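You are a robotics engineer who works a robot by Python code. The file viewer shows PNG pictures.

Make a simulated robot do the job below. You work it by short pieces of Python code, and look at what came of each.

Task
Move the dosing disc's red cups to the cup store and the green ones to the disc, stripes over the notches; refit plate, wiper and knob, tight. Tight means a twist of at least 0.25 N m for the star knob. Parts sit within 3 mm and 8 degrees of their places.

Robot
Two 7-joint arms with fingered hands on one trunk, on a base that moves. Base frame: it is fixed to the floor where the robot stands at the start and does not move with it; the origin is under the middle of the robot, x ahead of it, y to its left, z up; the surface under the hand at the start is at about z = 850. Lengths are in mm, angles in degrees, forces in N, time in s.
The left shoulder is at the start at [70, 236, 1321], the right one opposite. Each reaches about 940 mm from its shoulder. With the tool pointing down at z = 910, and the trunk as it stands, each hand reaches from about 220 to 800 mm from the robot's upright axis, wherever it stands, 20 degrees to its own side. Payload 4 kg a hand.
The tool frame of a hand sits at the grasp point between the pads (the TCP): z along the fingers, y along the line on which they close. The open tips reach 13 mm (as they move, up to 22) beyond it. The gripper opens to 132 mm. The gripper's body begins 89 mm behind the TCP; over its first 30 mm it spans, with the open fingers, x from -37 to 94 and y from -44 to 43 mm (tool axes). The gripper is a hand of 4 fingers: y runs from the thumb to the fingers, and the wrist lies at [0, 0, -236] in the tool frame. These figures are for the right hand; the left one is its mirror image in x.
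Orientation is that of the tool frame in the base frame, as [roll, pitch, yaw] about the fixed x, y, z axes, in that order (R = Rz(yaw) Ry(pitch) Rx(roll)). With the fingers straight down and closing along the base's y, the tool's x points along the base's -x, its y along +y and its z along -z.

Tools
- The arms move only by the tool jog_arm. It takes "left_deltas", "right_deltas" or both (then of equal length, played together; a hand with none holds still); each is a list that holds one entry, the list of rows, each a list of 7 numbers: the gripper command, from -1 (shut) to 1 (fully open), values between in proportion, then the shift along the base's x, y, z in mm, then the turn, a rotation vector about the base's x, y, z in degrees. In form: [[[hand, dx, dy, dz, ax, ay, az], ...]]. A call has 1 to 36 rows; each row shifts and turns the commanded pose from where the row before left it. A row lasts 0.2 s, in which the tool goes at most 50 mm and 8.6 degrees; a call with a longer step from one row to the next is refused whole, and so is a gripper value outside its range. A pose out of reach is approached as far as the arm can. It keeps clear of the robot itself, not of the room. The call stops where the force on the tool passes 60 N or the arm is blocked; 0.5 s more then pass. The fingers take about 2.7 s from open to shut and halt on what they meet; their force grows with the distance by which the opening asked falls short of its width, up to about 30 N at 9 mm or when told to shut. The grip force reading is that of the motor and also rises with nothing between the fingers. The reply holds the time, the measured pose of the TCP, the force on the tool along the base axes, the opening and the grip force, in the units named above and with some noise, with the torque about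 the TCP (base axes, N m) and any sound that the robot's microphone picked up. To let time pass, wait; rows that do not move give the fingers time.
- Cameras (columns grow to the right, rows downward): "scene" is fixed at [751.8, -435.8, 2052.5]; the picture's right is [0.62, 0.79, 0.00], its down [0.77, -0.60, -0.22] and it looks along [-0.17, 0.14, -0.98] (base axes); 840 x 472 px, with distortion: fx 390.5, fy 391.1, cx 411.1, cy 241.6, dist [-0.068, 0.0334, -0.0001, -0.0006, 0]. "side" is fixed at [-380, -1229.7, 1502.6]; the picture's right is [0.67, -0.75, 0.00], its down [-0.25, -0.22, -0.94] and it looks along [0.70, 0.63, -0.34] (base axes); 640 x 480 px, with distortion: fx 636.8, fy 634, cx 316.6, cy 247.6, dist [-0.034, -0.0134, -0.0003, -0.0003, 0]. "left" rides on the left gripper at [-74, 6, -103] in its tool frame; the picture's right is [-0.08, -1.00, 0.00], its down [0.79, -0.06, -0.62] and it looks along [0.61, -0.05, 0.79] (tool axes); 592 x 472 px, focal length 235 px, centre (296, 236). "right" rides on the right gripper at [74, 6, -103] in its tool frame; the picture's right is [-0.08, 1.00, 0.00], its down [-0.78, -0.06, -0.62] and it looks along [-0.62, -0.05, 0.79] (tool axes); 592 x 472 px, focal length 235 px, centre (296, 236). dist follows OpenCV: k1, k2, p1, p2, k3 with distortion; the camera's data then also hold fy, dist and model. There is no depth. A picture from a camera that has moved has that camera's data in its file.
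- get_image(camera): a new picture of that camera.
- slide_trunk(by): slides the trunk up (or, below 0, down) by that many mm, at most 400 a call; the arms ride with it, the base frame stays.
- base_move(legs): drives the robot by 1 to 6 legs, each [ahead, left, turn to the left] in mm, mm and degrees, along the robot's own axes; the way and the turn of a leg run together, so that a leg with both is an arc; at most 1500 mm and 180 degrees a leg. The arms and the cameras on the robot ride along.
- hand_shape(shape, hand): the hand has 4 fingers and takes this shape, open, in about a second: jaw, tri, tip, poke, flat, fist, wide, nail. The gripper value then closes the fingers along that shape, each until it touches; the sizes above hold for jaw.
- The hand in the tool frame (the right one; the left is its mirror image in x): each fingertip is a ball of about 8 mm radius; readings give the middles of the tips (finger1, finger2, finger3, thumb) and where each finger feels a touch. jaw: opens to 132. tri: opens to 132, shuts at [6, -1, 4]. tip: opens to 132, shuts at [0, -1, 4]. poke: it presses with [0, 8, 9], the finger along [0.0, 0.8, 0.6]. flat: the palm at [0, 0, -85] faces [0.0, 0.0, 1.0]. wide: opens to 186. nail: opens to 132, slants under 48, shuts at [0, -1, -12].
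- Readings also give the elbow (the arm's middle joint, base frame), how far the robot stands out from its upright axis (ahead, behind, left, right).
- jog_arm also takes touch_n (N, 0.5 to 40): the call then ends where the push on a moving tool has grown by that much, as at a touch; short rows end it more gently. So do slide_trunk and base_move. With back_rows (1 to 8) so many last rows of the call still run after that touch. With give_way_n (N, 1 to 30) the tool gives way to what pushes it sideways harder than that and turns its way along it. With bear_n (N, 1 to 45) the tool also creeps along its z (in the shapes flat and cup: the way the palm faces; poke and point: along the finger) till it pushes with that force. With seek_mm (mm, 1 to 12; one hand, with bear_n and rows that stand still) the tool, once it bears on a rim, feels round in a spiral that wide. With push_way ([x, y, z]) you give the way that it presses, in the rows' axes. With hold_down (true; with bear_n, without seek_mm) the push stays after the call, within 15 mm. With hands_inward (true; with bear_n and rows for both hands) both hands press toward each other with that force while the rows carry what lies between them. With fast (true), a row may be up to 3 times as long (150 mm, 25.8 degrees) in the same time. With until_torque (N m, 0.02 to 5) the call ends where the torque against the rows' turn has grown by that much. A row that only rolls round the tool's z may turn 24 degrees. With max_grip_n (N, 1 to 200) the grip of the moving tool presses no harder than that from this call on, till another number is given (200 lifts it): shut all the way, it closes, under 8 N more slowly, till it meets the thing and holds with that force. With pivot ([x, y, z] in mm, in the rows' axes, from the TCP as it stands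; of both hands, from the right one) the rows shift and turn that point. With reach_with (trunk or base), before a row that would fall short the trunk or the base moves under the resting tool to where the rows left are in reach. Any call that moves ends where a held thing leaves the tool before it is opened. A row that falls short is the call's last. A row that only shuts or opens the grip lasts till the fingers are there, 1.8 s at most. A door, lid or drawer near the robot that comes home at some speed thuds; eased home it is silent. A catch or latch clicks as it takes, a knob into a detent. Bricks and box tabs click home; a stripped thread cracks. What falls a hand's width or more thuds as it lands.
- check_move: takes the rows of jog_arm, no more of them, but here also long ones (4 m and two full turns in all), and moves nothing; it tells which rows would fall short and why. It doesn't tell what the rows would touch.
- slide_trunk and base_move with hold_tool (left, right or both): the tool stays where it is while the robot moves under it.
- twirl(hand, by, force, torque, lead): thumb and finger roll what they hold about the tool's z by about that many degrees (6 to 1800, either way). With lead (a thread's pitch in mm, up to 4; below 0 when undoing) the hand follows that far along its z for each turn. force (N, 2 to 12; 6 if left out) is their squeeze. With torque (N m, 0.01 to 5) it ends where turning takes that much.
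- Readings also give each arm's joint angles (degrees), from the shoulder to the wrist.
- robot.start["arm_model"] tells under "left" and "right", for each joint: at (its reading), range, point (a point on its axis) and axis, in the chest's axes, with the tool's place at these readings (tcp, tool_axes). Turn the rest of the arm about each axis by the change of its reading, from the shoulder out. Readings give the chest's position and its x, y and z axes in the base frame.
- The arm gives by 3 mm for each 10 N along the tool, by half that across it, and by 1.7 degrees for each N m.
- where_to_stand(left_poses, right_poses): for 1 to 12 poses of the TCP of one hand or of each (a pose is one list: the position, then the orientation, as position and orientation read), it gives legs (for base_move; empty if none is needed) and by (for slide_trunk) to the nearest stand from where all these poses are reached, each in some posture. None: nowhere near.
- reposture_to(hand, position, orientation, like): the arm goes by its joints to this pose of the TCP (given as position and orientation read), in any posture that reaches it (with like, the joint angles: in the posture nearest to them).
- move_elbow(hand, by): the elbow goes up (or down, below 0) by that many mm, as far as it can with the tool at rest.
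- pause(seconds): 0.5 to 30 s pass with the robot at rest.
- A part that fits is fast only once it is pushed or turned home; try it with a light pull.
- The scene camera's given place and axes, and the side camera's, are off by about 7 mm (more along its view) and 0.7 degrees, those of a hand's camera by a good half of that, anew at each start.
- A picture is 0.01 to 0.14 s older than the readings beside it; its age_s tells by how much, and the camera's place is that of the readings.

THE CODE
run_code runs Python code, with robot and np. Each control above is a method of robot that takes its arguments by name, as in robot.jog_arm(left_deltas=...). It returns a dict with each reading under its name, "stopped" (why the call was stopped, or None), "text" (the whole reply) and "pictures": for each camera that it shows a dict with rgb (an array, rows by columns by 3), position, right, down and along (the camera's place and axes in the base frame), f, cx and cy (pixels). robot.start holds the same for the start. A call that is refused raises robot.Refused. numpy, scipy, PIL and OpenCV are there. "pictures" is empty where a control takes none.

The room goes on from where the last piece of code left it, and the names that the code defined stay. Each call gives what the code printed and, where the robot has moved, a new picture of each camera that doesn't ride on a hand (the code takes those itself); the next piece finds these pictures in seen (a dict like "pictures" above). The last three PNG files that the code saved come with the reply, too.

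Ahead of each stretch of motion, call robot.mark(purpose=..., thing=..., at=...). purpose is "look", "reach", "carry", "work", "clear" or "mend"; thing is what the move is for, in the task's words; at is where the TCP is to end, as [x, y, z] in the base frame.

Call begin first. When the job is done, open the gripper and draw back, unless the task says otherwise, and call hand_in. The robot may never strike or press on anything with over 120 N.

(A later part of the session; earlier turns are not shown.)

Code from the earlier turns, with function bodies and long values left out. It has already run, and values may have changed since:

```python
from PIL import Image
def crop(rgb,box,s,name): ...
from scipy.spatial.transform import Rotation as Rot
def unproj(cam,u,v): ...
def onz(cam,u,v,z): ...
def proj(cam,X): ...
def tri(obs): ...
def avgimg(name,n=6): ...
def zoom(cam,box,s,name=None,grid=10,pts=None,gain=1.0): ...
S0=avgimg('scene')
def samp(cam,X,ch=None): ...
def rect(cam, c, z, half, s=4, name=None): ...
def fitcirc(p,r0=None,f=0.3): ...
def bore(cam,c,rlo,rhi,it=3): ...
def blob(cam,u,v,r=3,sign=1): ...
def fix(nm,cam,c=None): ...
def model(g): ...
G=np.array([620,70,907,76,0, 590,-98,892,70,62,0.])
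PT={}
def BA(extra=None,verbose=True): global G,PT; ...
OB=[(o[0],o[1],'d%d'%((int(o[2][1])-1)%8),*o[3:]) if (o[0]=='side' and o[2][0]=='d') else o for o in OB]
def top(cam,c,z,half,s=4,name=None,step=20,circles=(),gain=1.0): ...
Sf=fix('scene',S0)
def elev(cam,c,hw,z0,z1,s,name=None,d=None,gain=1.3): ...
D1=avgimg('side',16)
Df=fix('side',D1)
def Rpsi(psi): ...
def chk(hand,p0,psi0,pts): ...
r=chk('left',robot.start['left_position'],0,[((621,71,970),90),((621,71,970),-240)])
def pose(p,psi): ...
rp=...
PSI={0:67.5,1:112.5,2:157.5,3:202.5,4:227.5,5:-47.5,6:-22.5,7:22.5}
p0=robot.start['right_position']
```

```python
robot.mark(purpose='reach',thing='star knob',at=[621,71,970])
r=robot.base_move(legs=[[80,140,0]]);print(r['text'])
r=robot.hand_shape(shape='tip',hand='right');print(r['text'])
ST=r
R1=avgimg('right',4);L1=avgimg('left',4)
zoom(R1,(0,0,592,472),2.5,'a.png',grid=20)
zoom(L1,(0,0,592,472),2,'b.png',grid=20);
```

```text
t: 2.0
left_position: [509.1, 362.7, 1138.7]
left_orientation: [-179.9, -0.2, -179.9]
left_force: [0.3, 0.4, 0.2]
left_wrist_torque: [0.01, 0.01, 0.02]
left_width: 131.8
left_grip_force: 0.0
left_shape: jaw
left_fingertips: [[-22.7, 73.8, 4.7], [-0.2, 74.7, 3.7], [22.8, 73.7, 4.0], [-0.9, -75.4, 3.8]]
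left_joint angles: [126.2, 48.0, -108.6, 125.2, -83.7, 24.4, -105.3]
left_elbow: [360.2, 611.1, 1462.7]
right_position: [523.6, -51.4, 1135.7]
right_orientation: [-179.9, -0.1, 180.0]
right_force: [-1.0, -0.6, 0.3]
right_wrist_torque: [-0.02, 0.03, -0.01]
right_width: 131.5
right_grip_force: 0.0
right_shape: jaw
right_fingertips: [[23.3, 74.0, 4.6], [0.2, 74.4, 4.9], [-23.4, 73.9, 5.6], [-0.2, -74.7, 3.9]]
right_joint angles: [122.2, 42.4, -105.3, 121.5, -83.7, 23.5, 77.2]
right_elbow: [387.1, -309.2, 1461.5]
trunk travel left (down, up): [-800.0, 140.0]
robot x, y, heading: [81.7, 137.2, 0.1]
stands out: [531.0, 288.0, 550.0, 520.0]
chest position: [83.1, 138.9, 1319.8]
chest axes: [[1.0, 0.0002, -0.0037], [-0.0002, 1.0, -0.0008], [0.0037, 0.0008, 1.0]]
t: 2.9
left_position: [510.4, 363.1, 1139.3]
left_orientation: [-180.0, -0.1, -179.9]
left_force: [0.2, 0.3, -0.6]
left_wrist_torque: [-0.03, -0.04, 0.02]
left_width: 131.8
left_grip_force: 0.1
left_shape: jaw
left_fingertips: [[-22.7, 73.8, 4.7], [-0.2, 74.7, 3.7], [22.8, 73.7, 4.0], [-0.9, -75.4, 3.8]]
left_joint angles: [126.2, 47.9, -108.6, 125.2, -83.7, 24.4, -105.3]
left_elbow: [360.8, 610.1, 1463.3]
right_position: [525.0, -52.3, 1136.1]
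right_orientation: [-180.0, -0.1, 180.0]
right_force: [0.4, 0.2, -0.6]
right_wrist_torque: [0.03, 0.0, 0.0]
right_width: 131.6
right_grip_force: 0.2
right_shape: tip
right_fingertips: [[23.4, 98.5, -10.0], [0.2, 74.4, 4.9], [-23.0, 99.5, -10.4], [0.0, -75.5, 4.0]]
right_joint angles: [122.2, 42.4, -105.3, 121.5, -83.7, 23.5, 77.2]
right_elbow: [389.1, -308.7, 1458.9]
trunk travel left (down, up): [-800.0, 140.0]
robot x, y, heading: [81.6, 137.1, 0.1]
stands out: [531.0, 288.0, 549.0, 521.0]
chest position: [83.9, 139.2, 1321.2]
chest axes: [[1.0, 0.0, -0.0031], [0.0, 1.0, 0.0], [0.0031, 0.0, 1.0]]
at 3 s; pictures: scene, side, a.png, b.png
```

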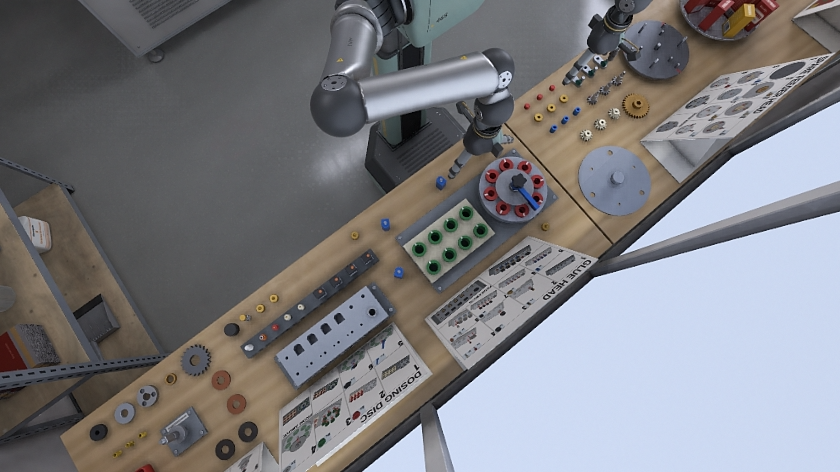

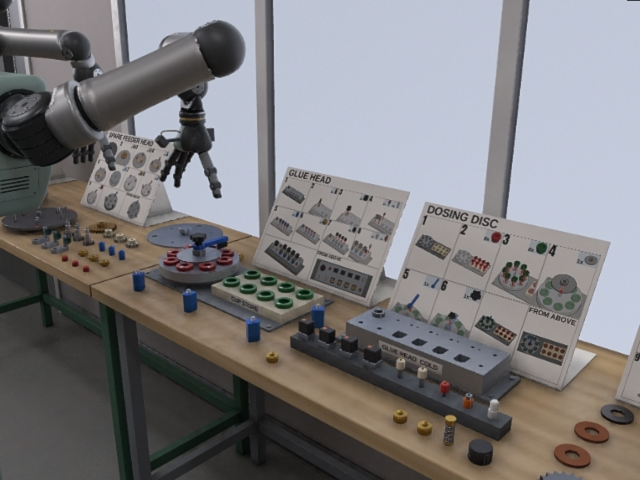

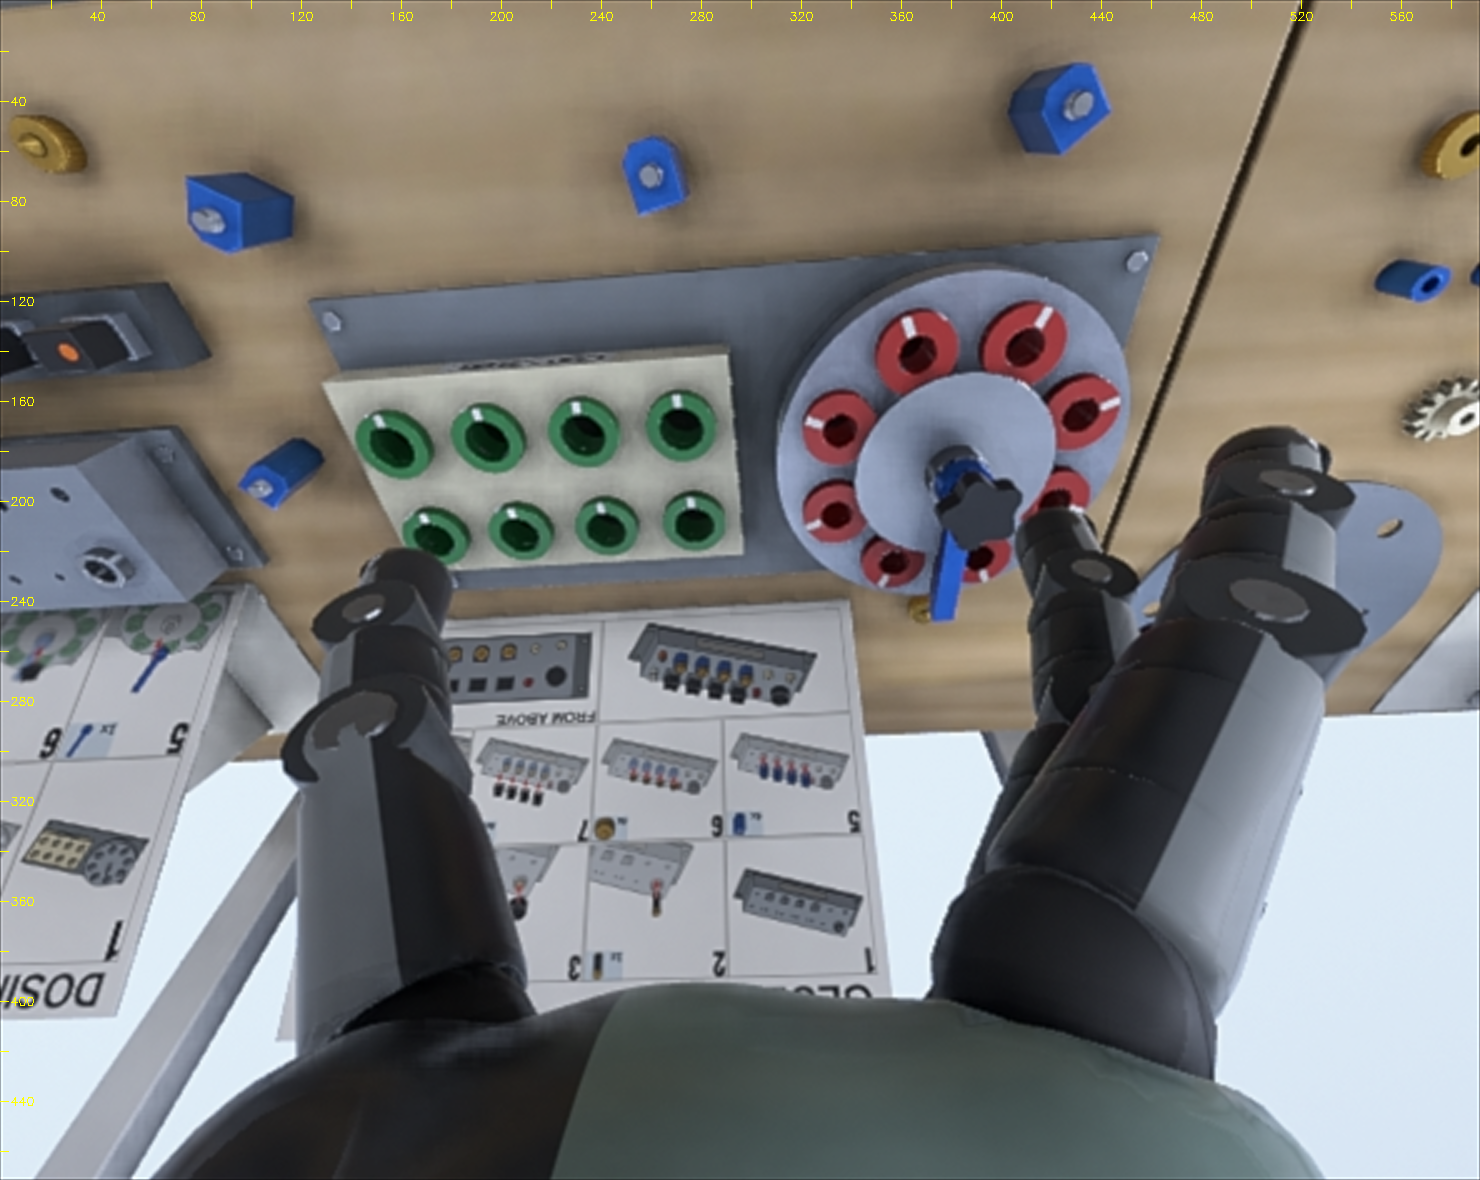

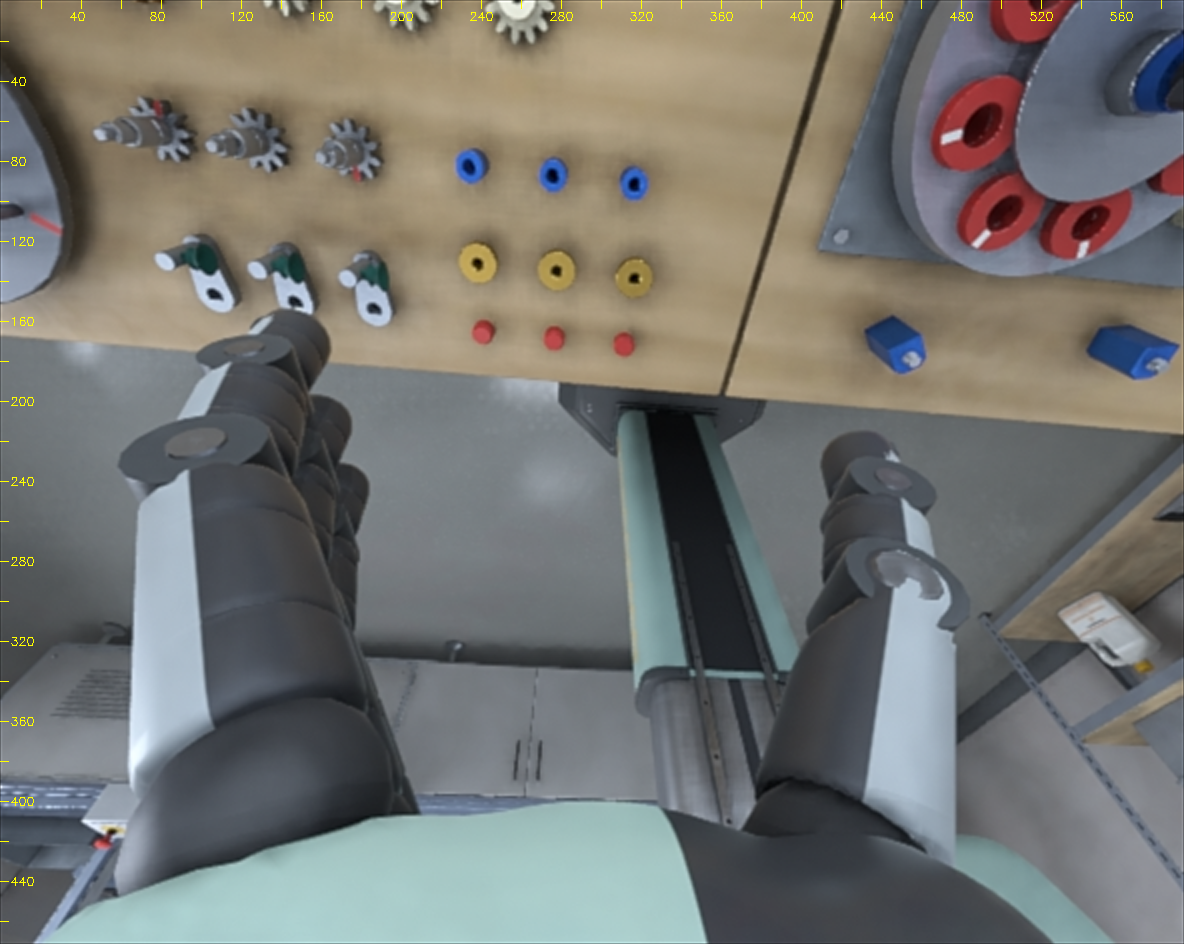

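```python
COL={**{'s%d'%i:'g' for i in range(8)},**{'d%d'%i:'r' for i in range(8)}}
VALID=set(COL)   # cups that still sit as at the start
def addview(nm,cam,keys=None,sig=0.3,verbose=True):
    cf=fix(nm,cam);out=[]
    for k in sorted(keys or VALID):
        X=PT[k];r0=13.5 if COL[k]=='g' else 10
        if (X-cf['position'])@cf['along']<60: continue
        ring=proj(cf,[X+[(r0+3)*np.cos(t),(r0+3)*np.sin(t),0] for t in np.arange(0,6.3,.5)])
        H,W=cam['rgb'].shape[:2]
        if ring[:,0].min()<1 or ring[:,0].max()>W-2 or ring[:,1].min()<1 or ring[:,1].max()>H-2: continue
        I=samp(cf,np.array([X+[(r0+4)*np.cos(t),(r0+4)*np.sin(t),0] for t in np.arange(0,6.28,.2)]))
        ok=(I[:,1]>I[:,0]*1.25+5) if COL[k]=='g' else (I[:,0]>I[:,1]*1.4+5)
        if ok.mean()<0.8: continue
        try: c,r,e,n=bore(cf,X,r0-4.5,r0+4.5)
        except Exception as ex: continue
        if abs(r-r0)>0.7 or e>0.35 or n<40: continue
        p=proj(cf,c)[0];OB.append((nm,cam,k,p[0],p[1],sig));out.append((k,(c-X)[:2].round(1).tolist(),round(r,1)))
    if verbose: print(nm,out)
def addblobs(nm,cam,keys,r=5,sig=0.7):
    cf=fix(nm,cam)
    for k in keys:
        u,v=proj(cf,PT[k])[0];u2,v2=blob(cam,u,v,r);print(k,round(u2-u,1),round(v2-v,1),end='; ')
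        OB.append((nm,cam,k,u2,v2,sig))
    print()
addview('right',R1);addview('left',L1)
addblobs('right',R1,['boltA','boltB'],6);addblobs('left',L1,['boltA'],6)
for k,uv in {'st_nl':(290.5,141),'st_nr':(128.6,152.3),'st_fl':(297,220.6),'b2':(260.2,69.6),'b1':(432,40.8),'b3':(81,87),'b4':(103,194.7)}.items(): OB.append(('right',R1,k,*uv,0.8))
BA()
Rf=fix('right',R1);Sf=fix('scene',S0);Df=fix('side',D1)
a=top(Rf,G[:2],PT['knob'][2],40,10,step=10,circles=[(*G[:2],22),(*G[:2],0.5)],gain=1.8)
b=top(Sf,G[:2],PT['knob'][2],40,10,step=10,circles=[(*G[:2],22),(*G[:2],0.5)],gain=1.8)
Image.fromarray(np.hstack([a,b])).save('a.png')
zoom(R1,(305,100,460,255),7,'b.png',gain=1.4);
```

```text
right [('d0', [1.1, 1.2], np.float64(10.0)), ('d1', [0.8, 1.6], np.float64(9.9)), ('d2', [0.6, 1.9], np.float64(9.9)), ('d3', [0.1, 1.5], np.float64(9.8)), ('d7', [0.7, 1.1], np.float64(10.0)), ('s0', [0.9, 2.5], np.float64(13.4)), ('s1', [0.9, 2.6], np.float64(13.4)), ('s2', [0.8, 3.2], np.float64(13.3)), ('s3', [0.9, 3.9], np.float64(13.3)), ('s4', [0.8, 2.5], np.float64(13.4)), ('s5', [0.7, 2.5], np.float64(13.5)), ('s6', [0.4, 3.0], np.float64(13.3))]
left [('d0', [-2.9, -0.6], np.float64(10.0)), ('d7', [-2.8, -0.4], np.float64(10.2))]
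boltA 3.4 -0.8; boltB 3.8 1.6; 
boltA -0.5 2.7; 
scene [ 0.71  1.89 -2.01 -0.61 -0.18  0.24]
side [ 2.46  1.45 -6.41  0.1   0.43 -0.5 ]
right [ 3.16 -0.52 -2.82  0.32 -0.18 -0.15]
left [ 1.58 -0.63  0.48 -0.08  0.16 -0.37]
G [620.39  71.6  904.97  75.99  -0.49 589.31 -94.91 888.77  69.82  62.12  -0.45] 
sd [2.63 2.53 2.92 0.32 0.2  2.61 2.47 2.95 0.39 0.24 0.19]
b1 [447.5 105.8 901. ]; b2 [459.4 -90.5 902.4]; b3 [ 459.9 -312.2  902.7]; b4 [ 604.  -371.9  901.6]; boltA [520.6 176.1 857. ]; boltB [ 518.1 -302.2  857. ]; boltC [ 717.1 -304.2  857. ]; boltD [720.4 175.4 857. ]; knob [620.1  71.5 962.2]; st_fl [692.4 -63.9 878. ]; st_fr [ 690.7 -314.5  878.1]; st_nl [549.4 -62.8 878.1]; st_nr [ 547.5 -313.   878. ]; wiptip [714.9  69.9 936.5]; 
scene rms 0.2 []
right rms 0.31 [('b1', [-1.6, 0.6])]
side rms 0.28 []
left rms 0.24 []
right rms 0.47 [('boltA', [-1.9, 1.2])]
left rms 0.17 []
at 3 s; pictures: a.png, b.png
```

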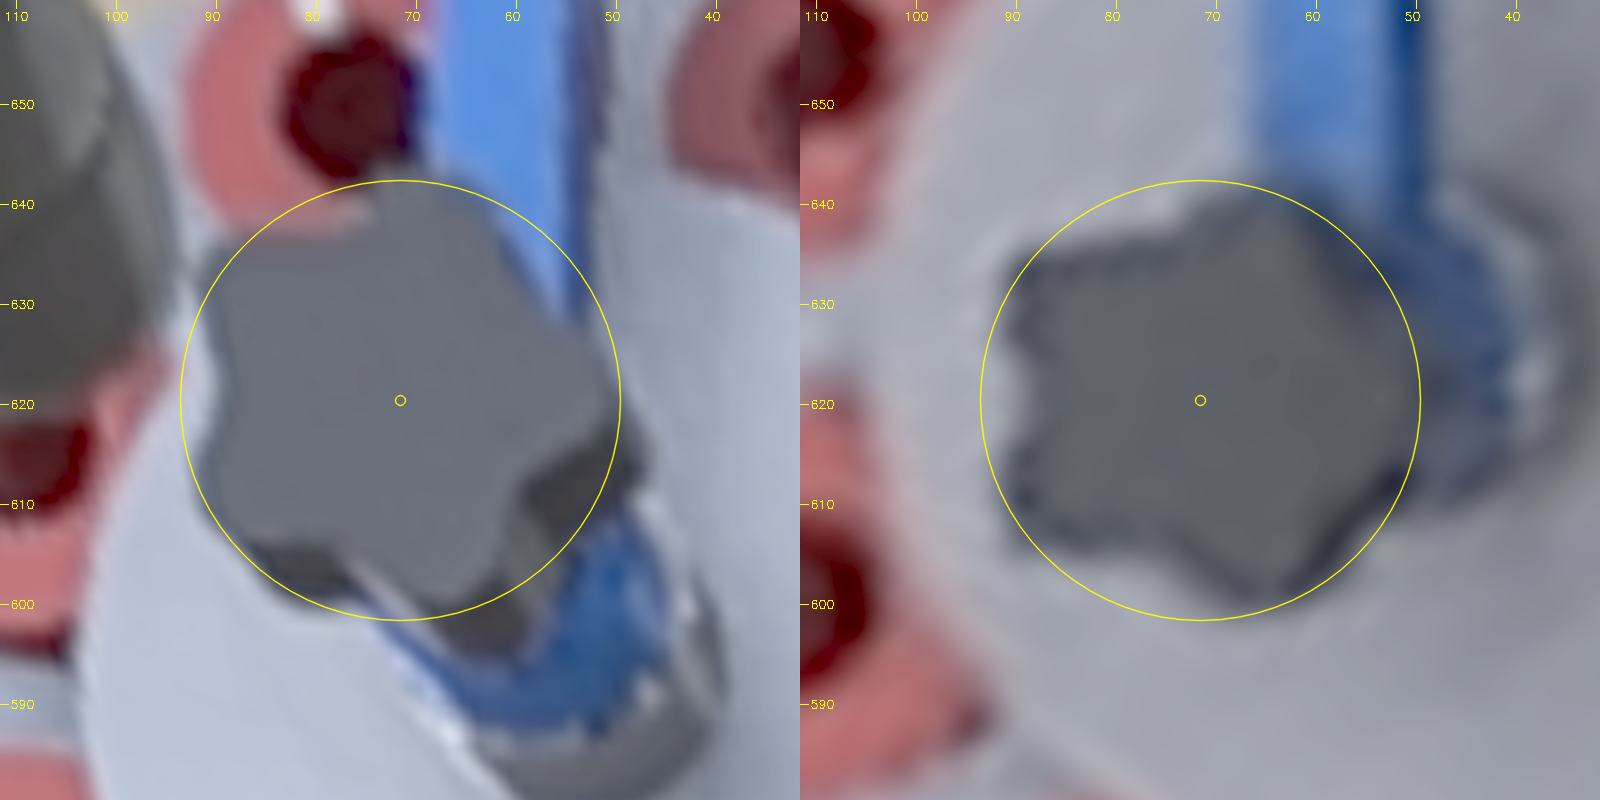

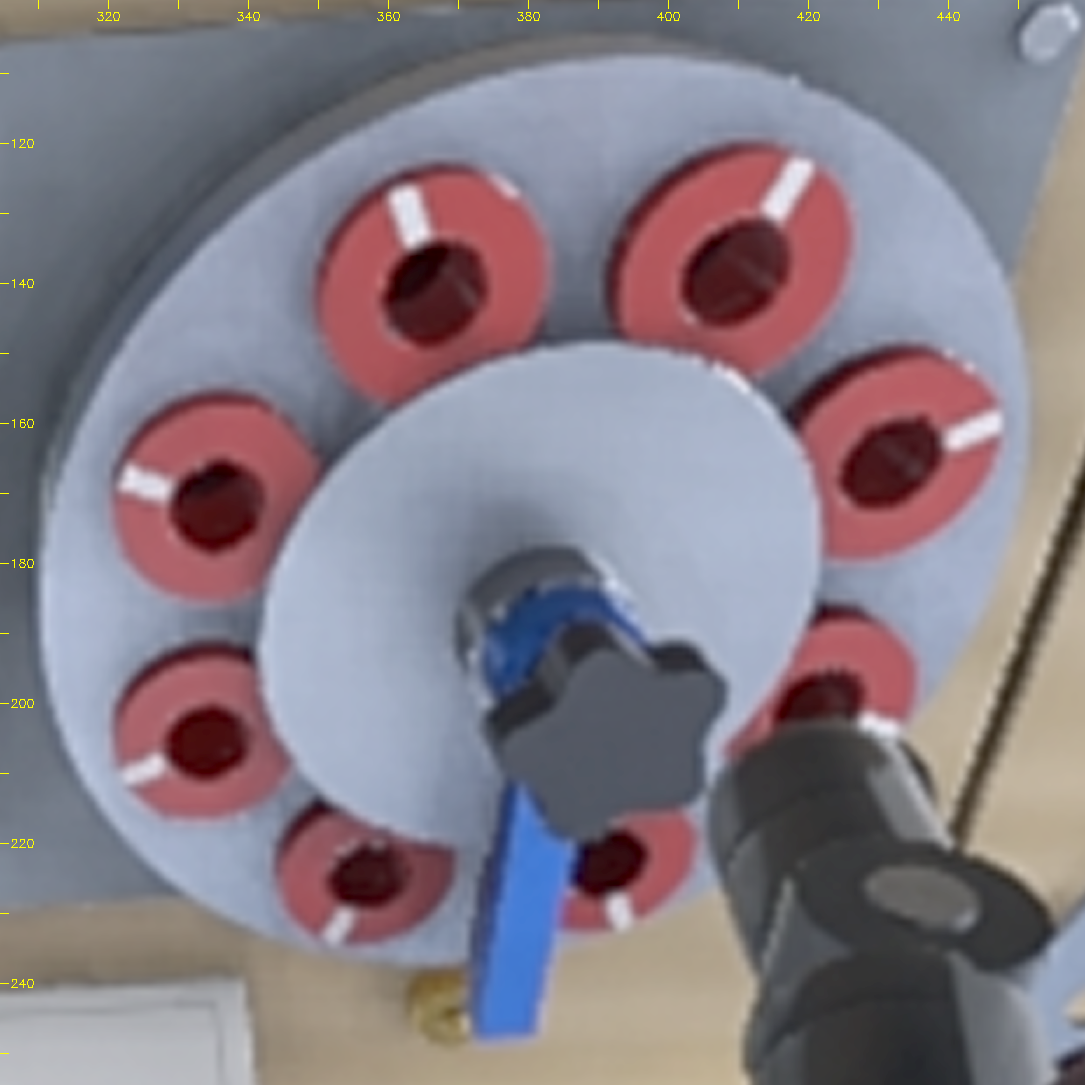

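```python
PS={'right':0.,'left':0.};WD={'right':132.,'left':132.}
LOG=[]
def Rof(r,h): return Rot.from_euler('xyz',r[h+'_orientation'],degrees=True)
def psiof(r,h):
    y=Rof(r,h).apply([0,1,0]);a=np.degrees(np.arctan2(y[1],y[0]))-90
    return PS[h]+((a-PS[h]+180)%360-180)
def show(r,hs=('right',)):
    for h in hs:
        z=Rof(r,h).apply([0,0,1])
        print(f"t={r['t']} {h} p={r[h+'_position']} psi={psiof(r,h):.1f} tilt=({np.degrees(z[0]):.1f},{np.degrees(z[1]):.1f}) F={r[h+'_force']} T={r[h+'_wrist_torque']} w={r[h+'_width']} gf={r[h+'_grip_force']} tips={r[h+'_fingertips']} j={r[h+'_joint angles']}")
    known=('t:','left_position','left_orientation','left_force:','left_wrist_torque','left_width','left_grip_force','left_shape','left_fingertips','left_joint','left_elbow','right_position','right_orientation','right_force:','right_wrist_torque','right_width','right_grip_force','right_shape','right_fingertips','right_joint','right_elbow','trunk travel','robot x','stands out','chest')
    ex=[l for l in r['text'].split('\n') if not l.startswith(known)]
    if ex or r['stopped']: print('   >>',r['stopped'],ex)
def gv(w): return float(np.clip(2*w/132-1,-1,1))
def jog(**kw):
    global ST
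    rows={h:kw.pop(h) for h in('left','right') if h in kw}
    for h in rows: kw[h+'_deltas']=[np.array(rows[h],float).tolist()]
    r=robot.jog_arm(**kw)
    for h in rows:
        a=np.array(rows[h],float);tot=a[:,6].sum()
        old=PS[h];PS[h]=old+(tot if not r['stopped'] else tot/2);PS[h]=psiof(r,h);WD[h]=(a[-1,0]+1)*66
    ST=r;LOG.append(r);return r
def plan(h,wps,v=45.,om=8.2,smooth=3,level=True,n=None):
    # wps: (pos,psi,width[,step]) ; from the measured pose
    p0=np.array(ST[h+'_position'],float);R0_=Rof(ST,h);ps0=psiof(ST,h)
    K=[np.r_[p0,ps0,WD[h]]];T=[0.]
    for w in wps:
        k=np.r_[np.array(w[0],float),K[-1][3] if w[1] is None else w[1],K[-1][4] if w[2] is None else w[2]]
        vv=w[3] if len(w)>3 else v
        T.append(T[-1]+max(np.linalg.norm(k[:3]-K[-1][:3])/vv,abs(k[3]-K[-1][3])/om,abs(k[4]-K[-1][4])/11.,1e-3));K.append(k)
    K=np.array(K);T=np.array(T);N=int(np.ceil(T[-1]-1e-6))
    if n: N=max(N,n-smooth+1)
    ts=np.linspace(0,T[-1],N+1);Q=np.c_[[np.interp(ts,T,K[:,j]) for j in range(5)]].T
    if smooth>1:
        ker=np.array([1,2,1.])/4 if smooth==3 else np.ones(smooth)/smooth
        Qp=np.r_[[Q[0]]*(smooth-1),Q,[Q[-1]]*(smooth-1)];Q=np.c_[[np.convolve(Qp[:,j],ker,'valid') for j in range(5)]].T
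    tilt=(R0_*Rpsi(ps0).inv()).as_rotvec();M=len(Q)-1
    if not level or np.degrees(np.linalg.norm(tilt))<0.12: tilt=tilt*0
    Rs=[Rot.from_rotvec(tilt*(1-min(1,i/max(1,min(M,4)))))*Rpsi(Q[i,3]) for i in range(M+1)]
    return np.array([[gv(Q[i+1,4]),*(Q[i+1,:3]-Q[i,:3]),*np.degrees((Rs[i+1]*Rs[i].inv()).as_rotvec())] for i in range(M)])
def go(h,wps,v=45.,om=8.2,smooth=3,level=True,quiet=False,check=True,**kw):
    rows=plan(h,wps,v,om,smooth,level)
    if check and len(rows)>4 and len(rows)<=36:
        t=robot.check_move(**{h+'_deltas':[rows.tolist()]})['text']
        if 'every row' not in t: raise RuntimeError(t)
    for i in range(0,len(rows),36):
        r=jog(**{h:rows[i:i+36]},**kw)
        if r['stopped']: break
    if not quiet: show(r,(h,))
    return r
robot.mark(purpose='reach',thing='star knob',at=[621,72,968])
r=go('right',[((621,72,1025),-45,62)])
R2=avgimg('right',4)
zoom(R2,(0,0,592,472),2.5,'a.png',grid=20)
addview('right',R2)
```

```text
t=5.8 right p=[619.3, 71.8, 1024.6] psi=-44.9 tilt=(-0.1,-0.0) F=[-0.5, 0.6, 0.0] T=[-0.02, 0.04, 0.03] w=62.2 gf=0.0 tips=[[23.6, 103.0, -12.5], [-0.4, 38.7, 4.4], [-22.7, 103.4, -12.4], [-0.2, -40.7, 5.0]] j=[110.1, 16.1, -115.3, 94.4, -69.0, 17.7, 122.1]
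   >> None ["right joints allow a turn about the tool's z of: [50.0, -310.0]"]
right [('d0', [-1.8, 0.3], np.float64(10.3)), ('d1', [-1.8, 0.2], np.float64(10.3)), ('d2', [-2.0, 0.1], np.float64(10.4)), ('d3', [-2.1, 0.4], np.float64(10.2)), ('d5', [-1.9, 0.3], np.float64(10.2)), ('d6', [-1.4, 0.2], np.float64(10.4)), ('d7', [-1.4, 0.4], np.float64(10.4)), ('s4', [-2.8, 0.3], np.float64(13.5))]
at 6 s; pictures: scene, side, a.png
```

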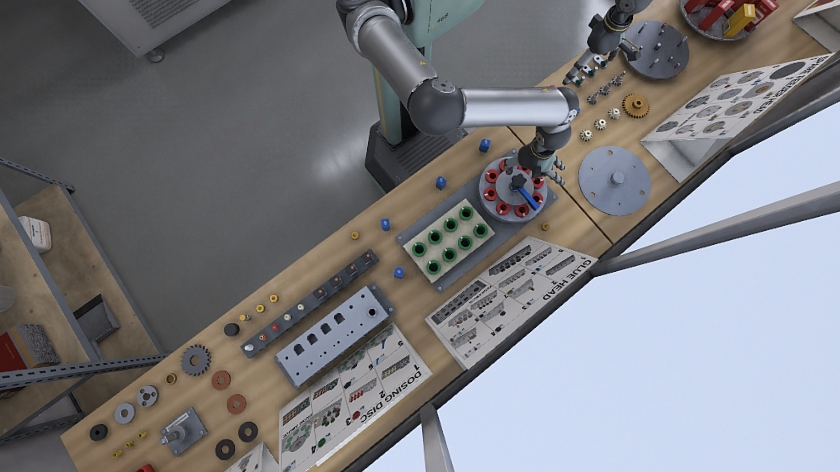

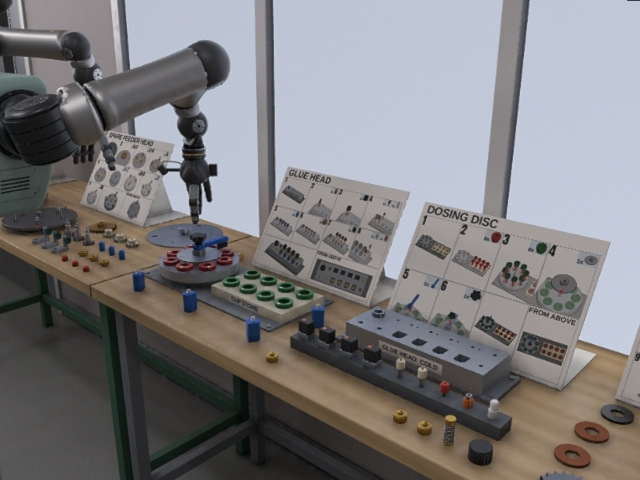

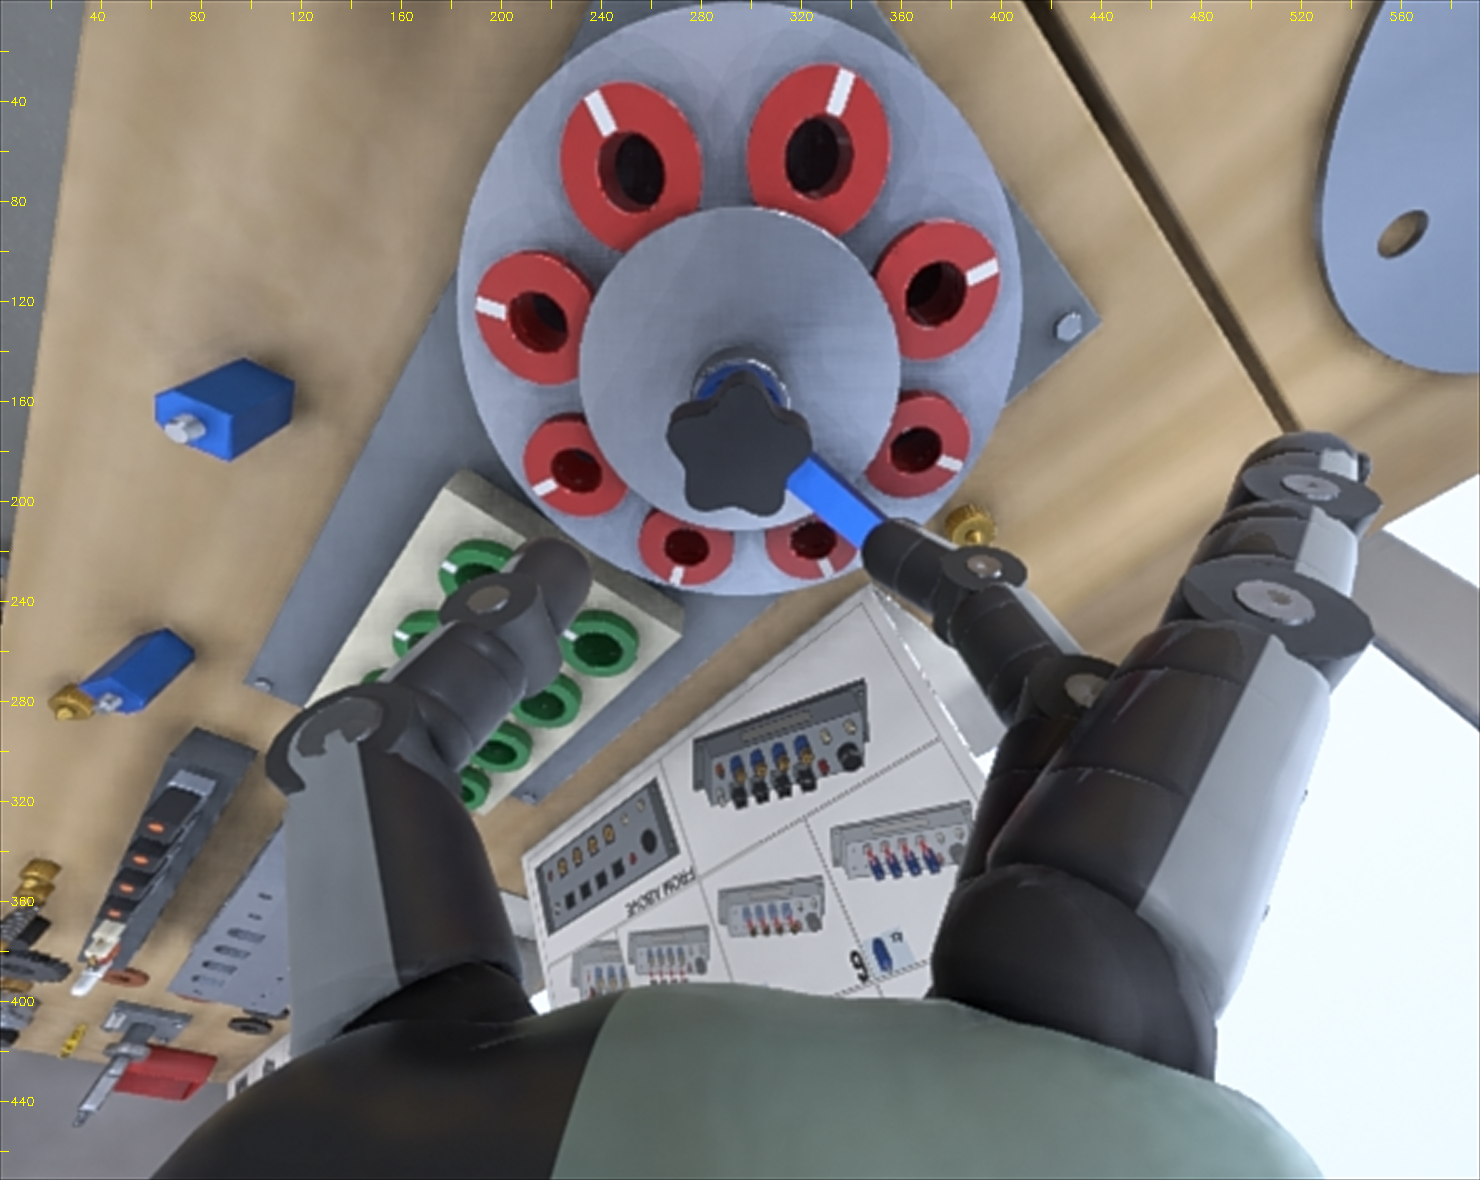

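```python
addblobs('right',R2,['boltD'],8);addblobs('right',R2,['boltB','boltC'],4)
BA()
Rf=fix('right',R2)
a=top(Rf,G[:2],PT['knob'][2],40,10,step=10,circles=[(*G[:2],22),(*G[:2],17),(*G[:2],0.5)],gain=1.8)
Rf1=fix('right',R1)
b=top(Rf1,G[:2],PT['knob'][2],40,10,step=10,circles=[(*G[:2],22),(*G[:2],17),(*G[:2],0.5)],gain=1.8)
Image.fromarray(np.hstack([a,b])).save('a.png')
print([robot.get_image(camera='right')['pictures']['right']['position'] for i in range(5)])
```

```text
boltD 2.3 -1.0; 
boltB -3.2 -1.8; boltC -1.3 0.2; 
scene [ 0.22  1.15 -0.71 -0.57 -0.09  0.22]
side [ 1.37  1.07 -4.11  0.11  0.41 -0.49]
right [ 4.55 -0.92 -3.09  0.29 -0.07 -0.19]
left [ 0.51 -0.35  0.46 -0.11  0.13 -0.42]
G [619.94  73.31 905.38  75.94  -0.44 588.86 -93.11 889.17  69.68  62.05  -0.4 ] 
sd [1.14 1.16 2.72 0.28 0.16 1.12 0.98 2.78 0.34 0.19 0.18]
b1 [447.1 107.3 901.5]; b2 [459.1 -88.7 902.7]; b3 [ 459.8 -310.2  903. ]; b4 [ 603.7 -369.8  901.9]; boltA [520.1 177.6 857.8]; boltB [ 517.2 -299.9  857.8]; boltC [ 716.8 -302.3  857.9]; boltD [721.7 178.9 857.9]; knob [619.7  73.2 962.6]; st_fl [691.9 -62.  878.4]; st_fr [ 690.3 -312.4  878.5]; st_nl [549.  -61.  878.5]; st_nr [ 547.2 -310.9  878.4]; wiptip [714.4  71.6 936.9]; 
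scene rms 0.22 []
right rms 0.33 [('b1', [-1.6, 0.7])]
side rms 0.29 []
left rms 0.24 []
right rms 0.48 [('boltA', [-1.8, 1.2]), ('boltB', [-0.6, -1.0])]
left rms 0.13 []
right rms 0.33 []
[array([ 569.5,  127.2, 1128.3]), array([ 569.5,  127.2, 1128.3]), array([ 569.5,  127.2, 1128.3]), array([ 569.5,  127.2, 1128.3]), array([ 569.5,  127.2, 1128.3])]
at 6 s; pictures: a.png
```

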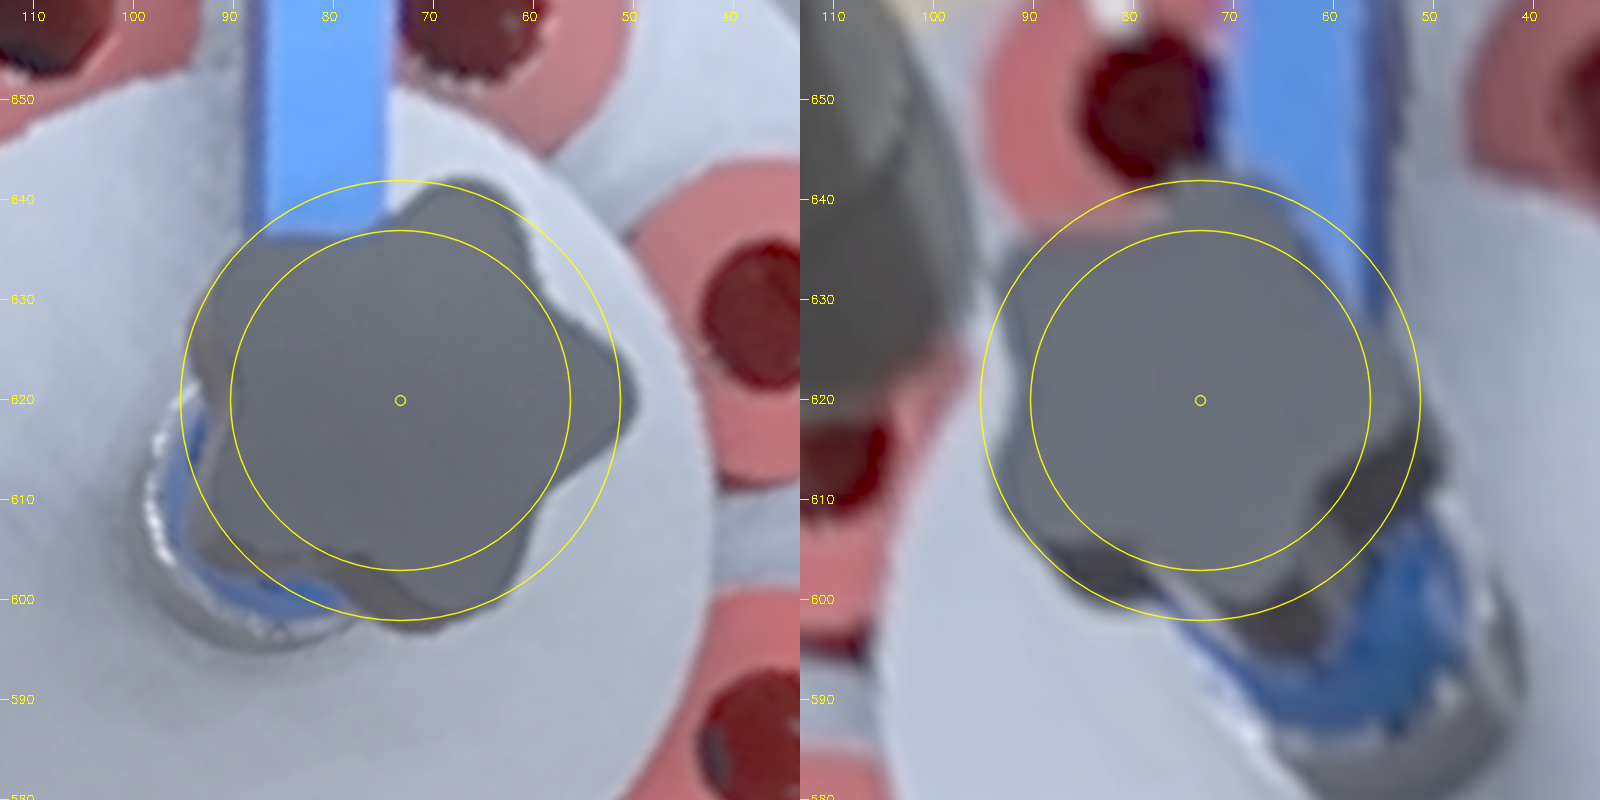

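```python
KC=np.array([620.0,73.3])
robot.mark(purpose='reach',thing='star knob',at=[*KC,962.5])
r=go('right',[((*KC,985),-54,56,25),((*KC,962.5),-54,56,12)])
R3=avgimg('right',3);addview('right',R3)
Rf=fix('right',R3)
top(Rf,KC,964.5,45,10,'a.png',step=10,circles=[(*KC,22),(*KC,17),(*KC,0.5)],gain=1.8)
D=avgimg('side',8);elev(fix('side',D),KC,70,900,1020,7,'b.png');
```

```text
t=7.9 right p=[619.4, 73.8, 963.3] psi=-54.0 tilt=(0.1,-0.3) F=[0.1, -0.8, 0.2] T=[0.01, 0.03, -0.02] w=55.8 gf=0.1 tips=[[23.6, 103.0, -12.5], [0.2, 36.7, 4.7], [-22.7, 103.4, -12.4], [0.8, -37.6, 3.1]] j=[103.0, 14.8, -117.0, 91.7, -66.1, 11.6, 130.4]
   >> None ["right joints allow a turn about the tool's z of: [50.0, -320.0]"]
right [('d0', [1.5, -0.8], np.float64(10.3)), ('d1', [1.5, -0.5], np.float64(10.3)), ('d5', [0.7, -0.4], np.float64(10.2)), ('d6', [0.9, -0.7], np.float64(10.4)), ('d7', [1.4, -0.7], np.float64(10.4)), ('s4', [0.7, 0.1], np.float64(13.5)), ('s5', [0.8, 0.7], np.float64(13.3)), ('s6', [0.6, 1.2], np.float64(13.4))]
at 8 s; pictures: scene, side, a.png, b.png
```

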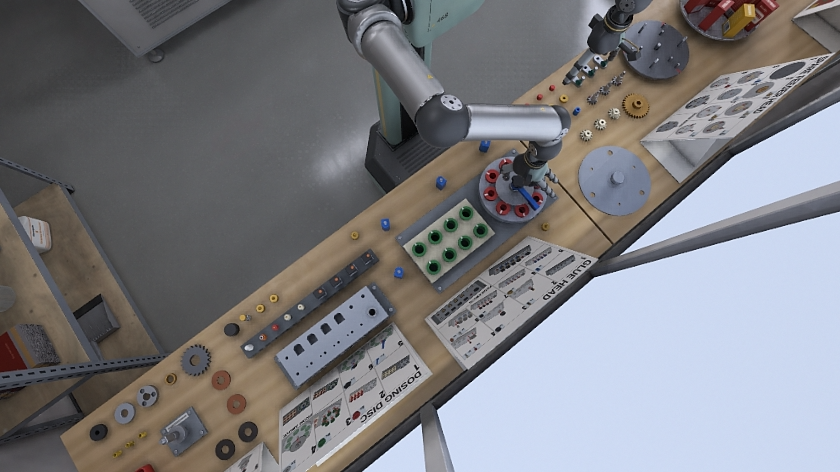

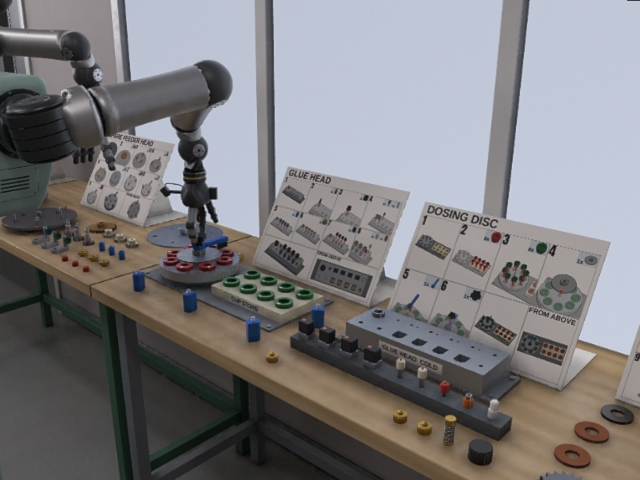

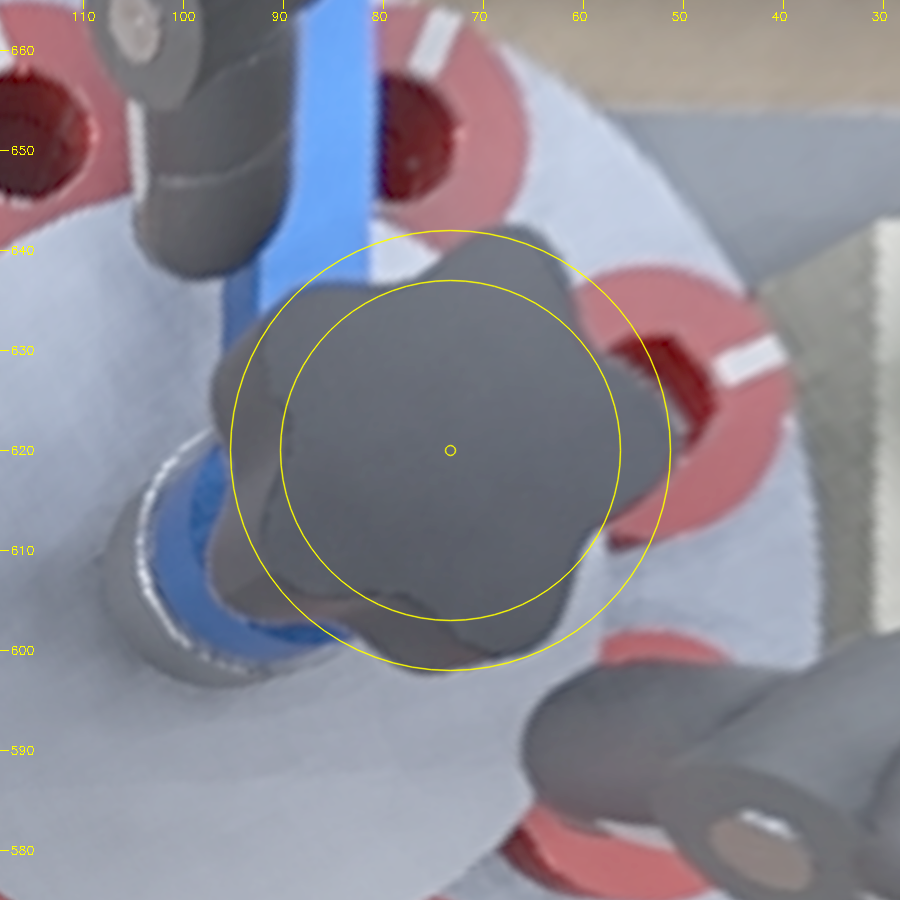

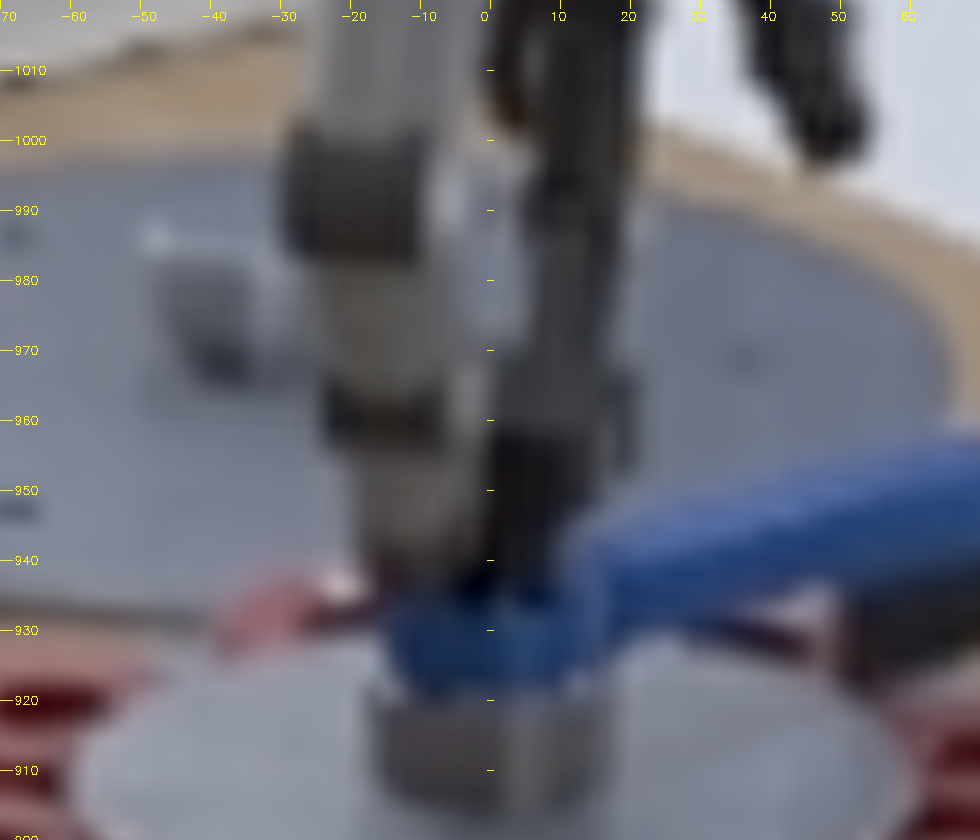

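```python
def grip(h,w=0,f=None,**kw):
    if f is not None: kw['max_grip_n']=f
    r=jog(**{h:[[gv(w),0,0,0,0,0,0]]},**kw);show(r,(h,));return r
r=grip('right',0,25)
R4=avgimg('right',3)
top(fix('right',R4),KC,964.5,45,10,'a.png',step=10,circles=[(*KC,22),(*KC,17),(*KC,0.5)],gain=1.8)
BA()
```

```text
t=9.6 right p=[623.8, 68.5, 963.3] psi=-54.3 tilt=(0.4,-0.3) F=[7.9, -6.9, 0.4] T=[0.01, -0.05, 0.09] w=32.1 gf=24.9 tips=[[23.3, 92.9, -4.2], [0.2, 21.2, 3.9], [-22.8, 91.9, -4.4], [0.1, -22.9, 2.1]] j=[103.0, 15.0, -117.2, 91.6, -66.2, 11.3, 130.3]
   >> None ['left_mean force: [0.13, 0.0, -0.01]', 'right_mean force: [1.26, -1.21, 0.03]', 'right_touch: [-, [2.4, 17.6, 3.0], -, [3.2, -17.6, 2.4]]', "right joints allow a turn about the tool's z of: [50.0, -320.0]"]
scene [-0.48  1.32 -2.72 -0.58 -0.12  0.22]
side [ 1.96  1.29 -7.23  0.11  0.41 -0.52]
right [ 3.14 -1.6  -3.9   0.19 -0.02 -0.18]
left [ 0.64  0.03  0.65 -0.14  0.16 -0.41]
G [619.57  72.67 905.03  76.11  -0.39 588.42 -94.14 888.97  69.78  62.13  -0.39] 
sd [0.97 0.99 2.7  0.26 0.15 0.93 0.84 2.75 0.32 0.17 0.17]
b1 [446.4 106.6 901.1]; b2 [458.5 -89.8 902.4]; b3 [ 459.2 -311.5  902.7]; b4 [ 603.3 -371.2  901.7]; boltA [519.5 177.1 857.6]; boltB [ 516.8 -301.2  857.6]; boltC [ 716.7 -303.6  857.6]; boltD [721.6 178.6 857.6]; knob [619.3  72.6 962.3]; st_fl [691.7 -62.9 878.2]; st_fr [ 690.1 -313.8  878.2]; st_nl [548.5 -62.  878.2]; st_nr [ 546.8 -312.2  878.2]; wiptip [714.2  71.  936.7]; 
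scene rms 0.22 []
right rms 0.34 [('b1', [-1.7, 0.7])]
side rms 0.3 []
left rms 0.25 []
right rms 0.48 [('boltA', [-1.8, 1.2])]
left rms 0.12 []
right rms 0.33 []
right rms 0.14 []
at 10 s; pictures: scene, side, a.png
```

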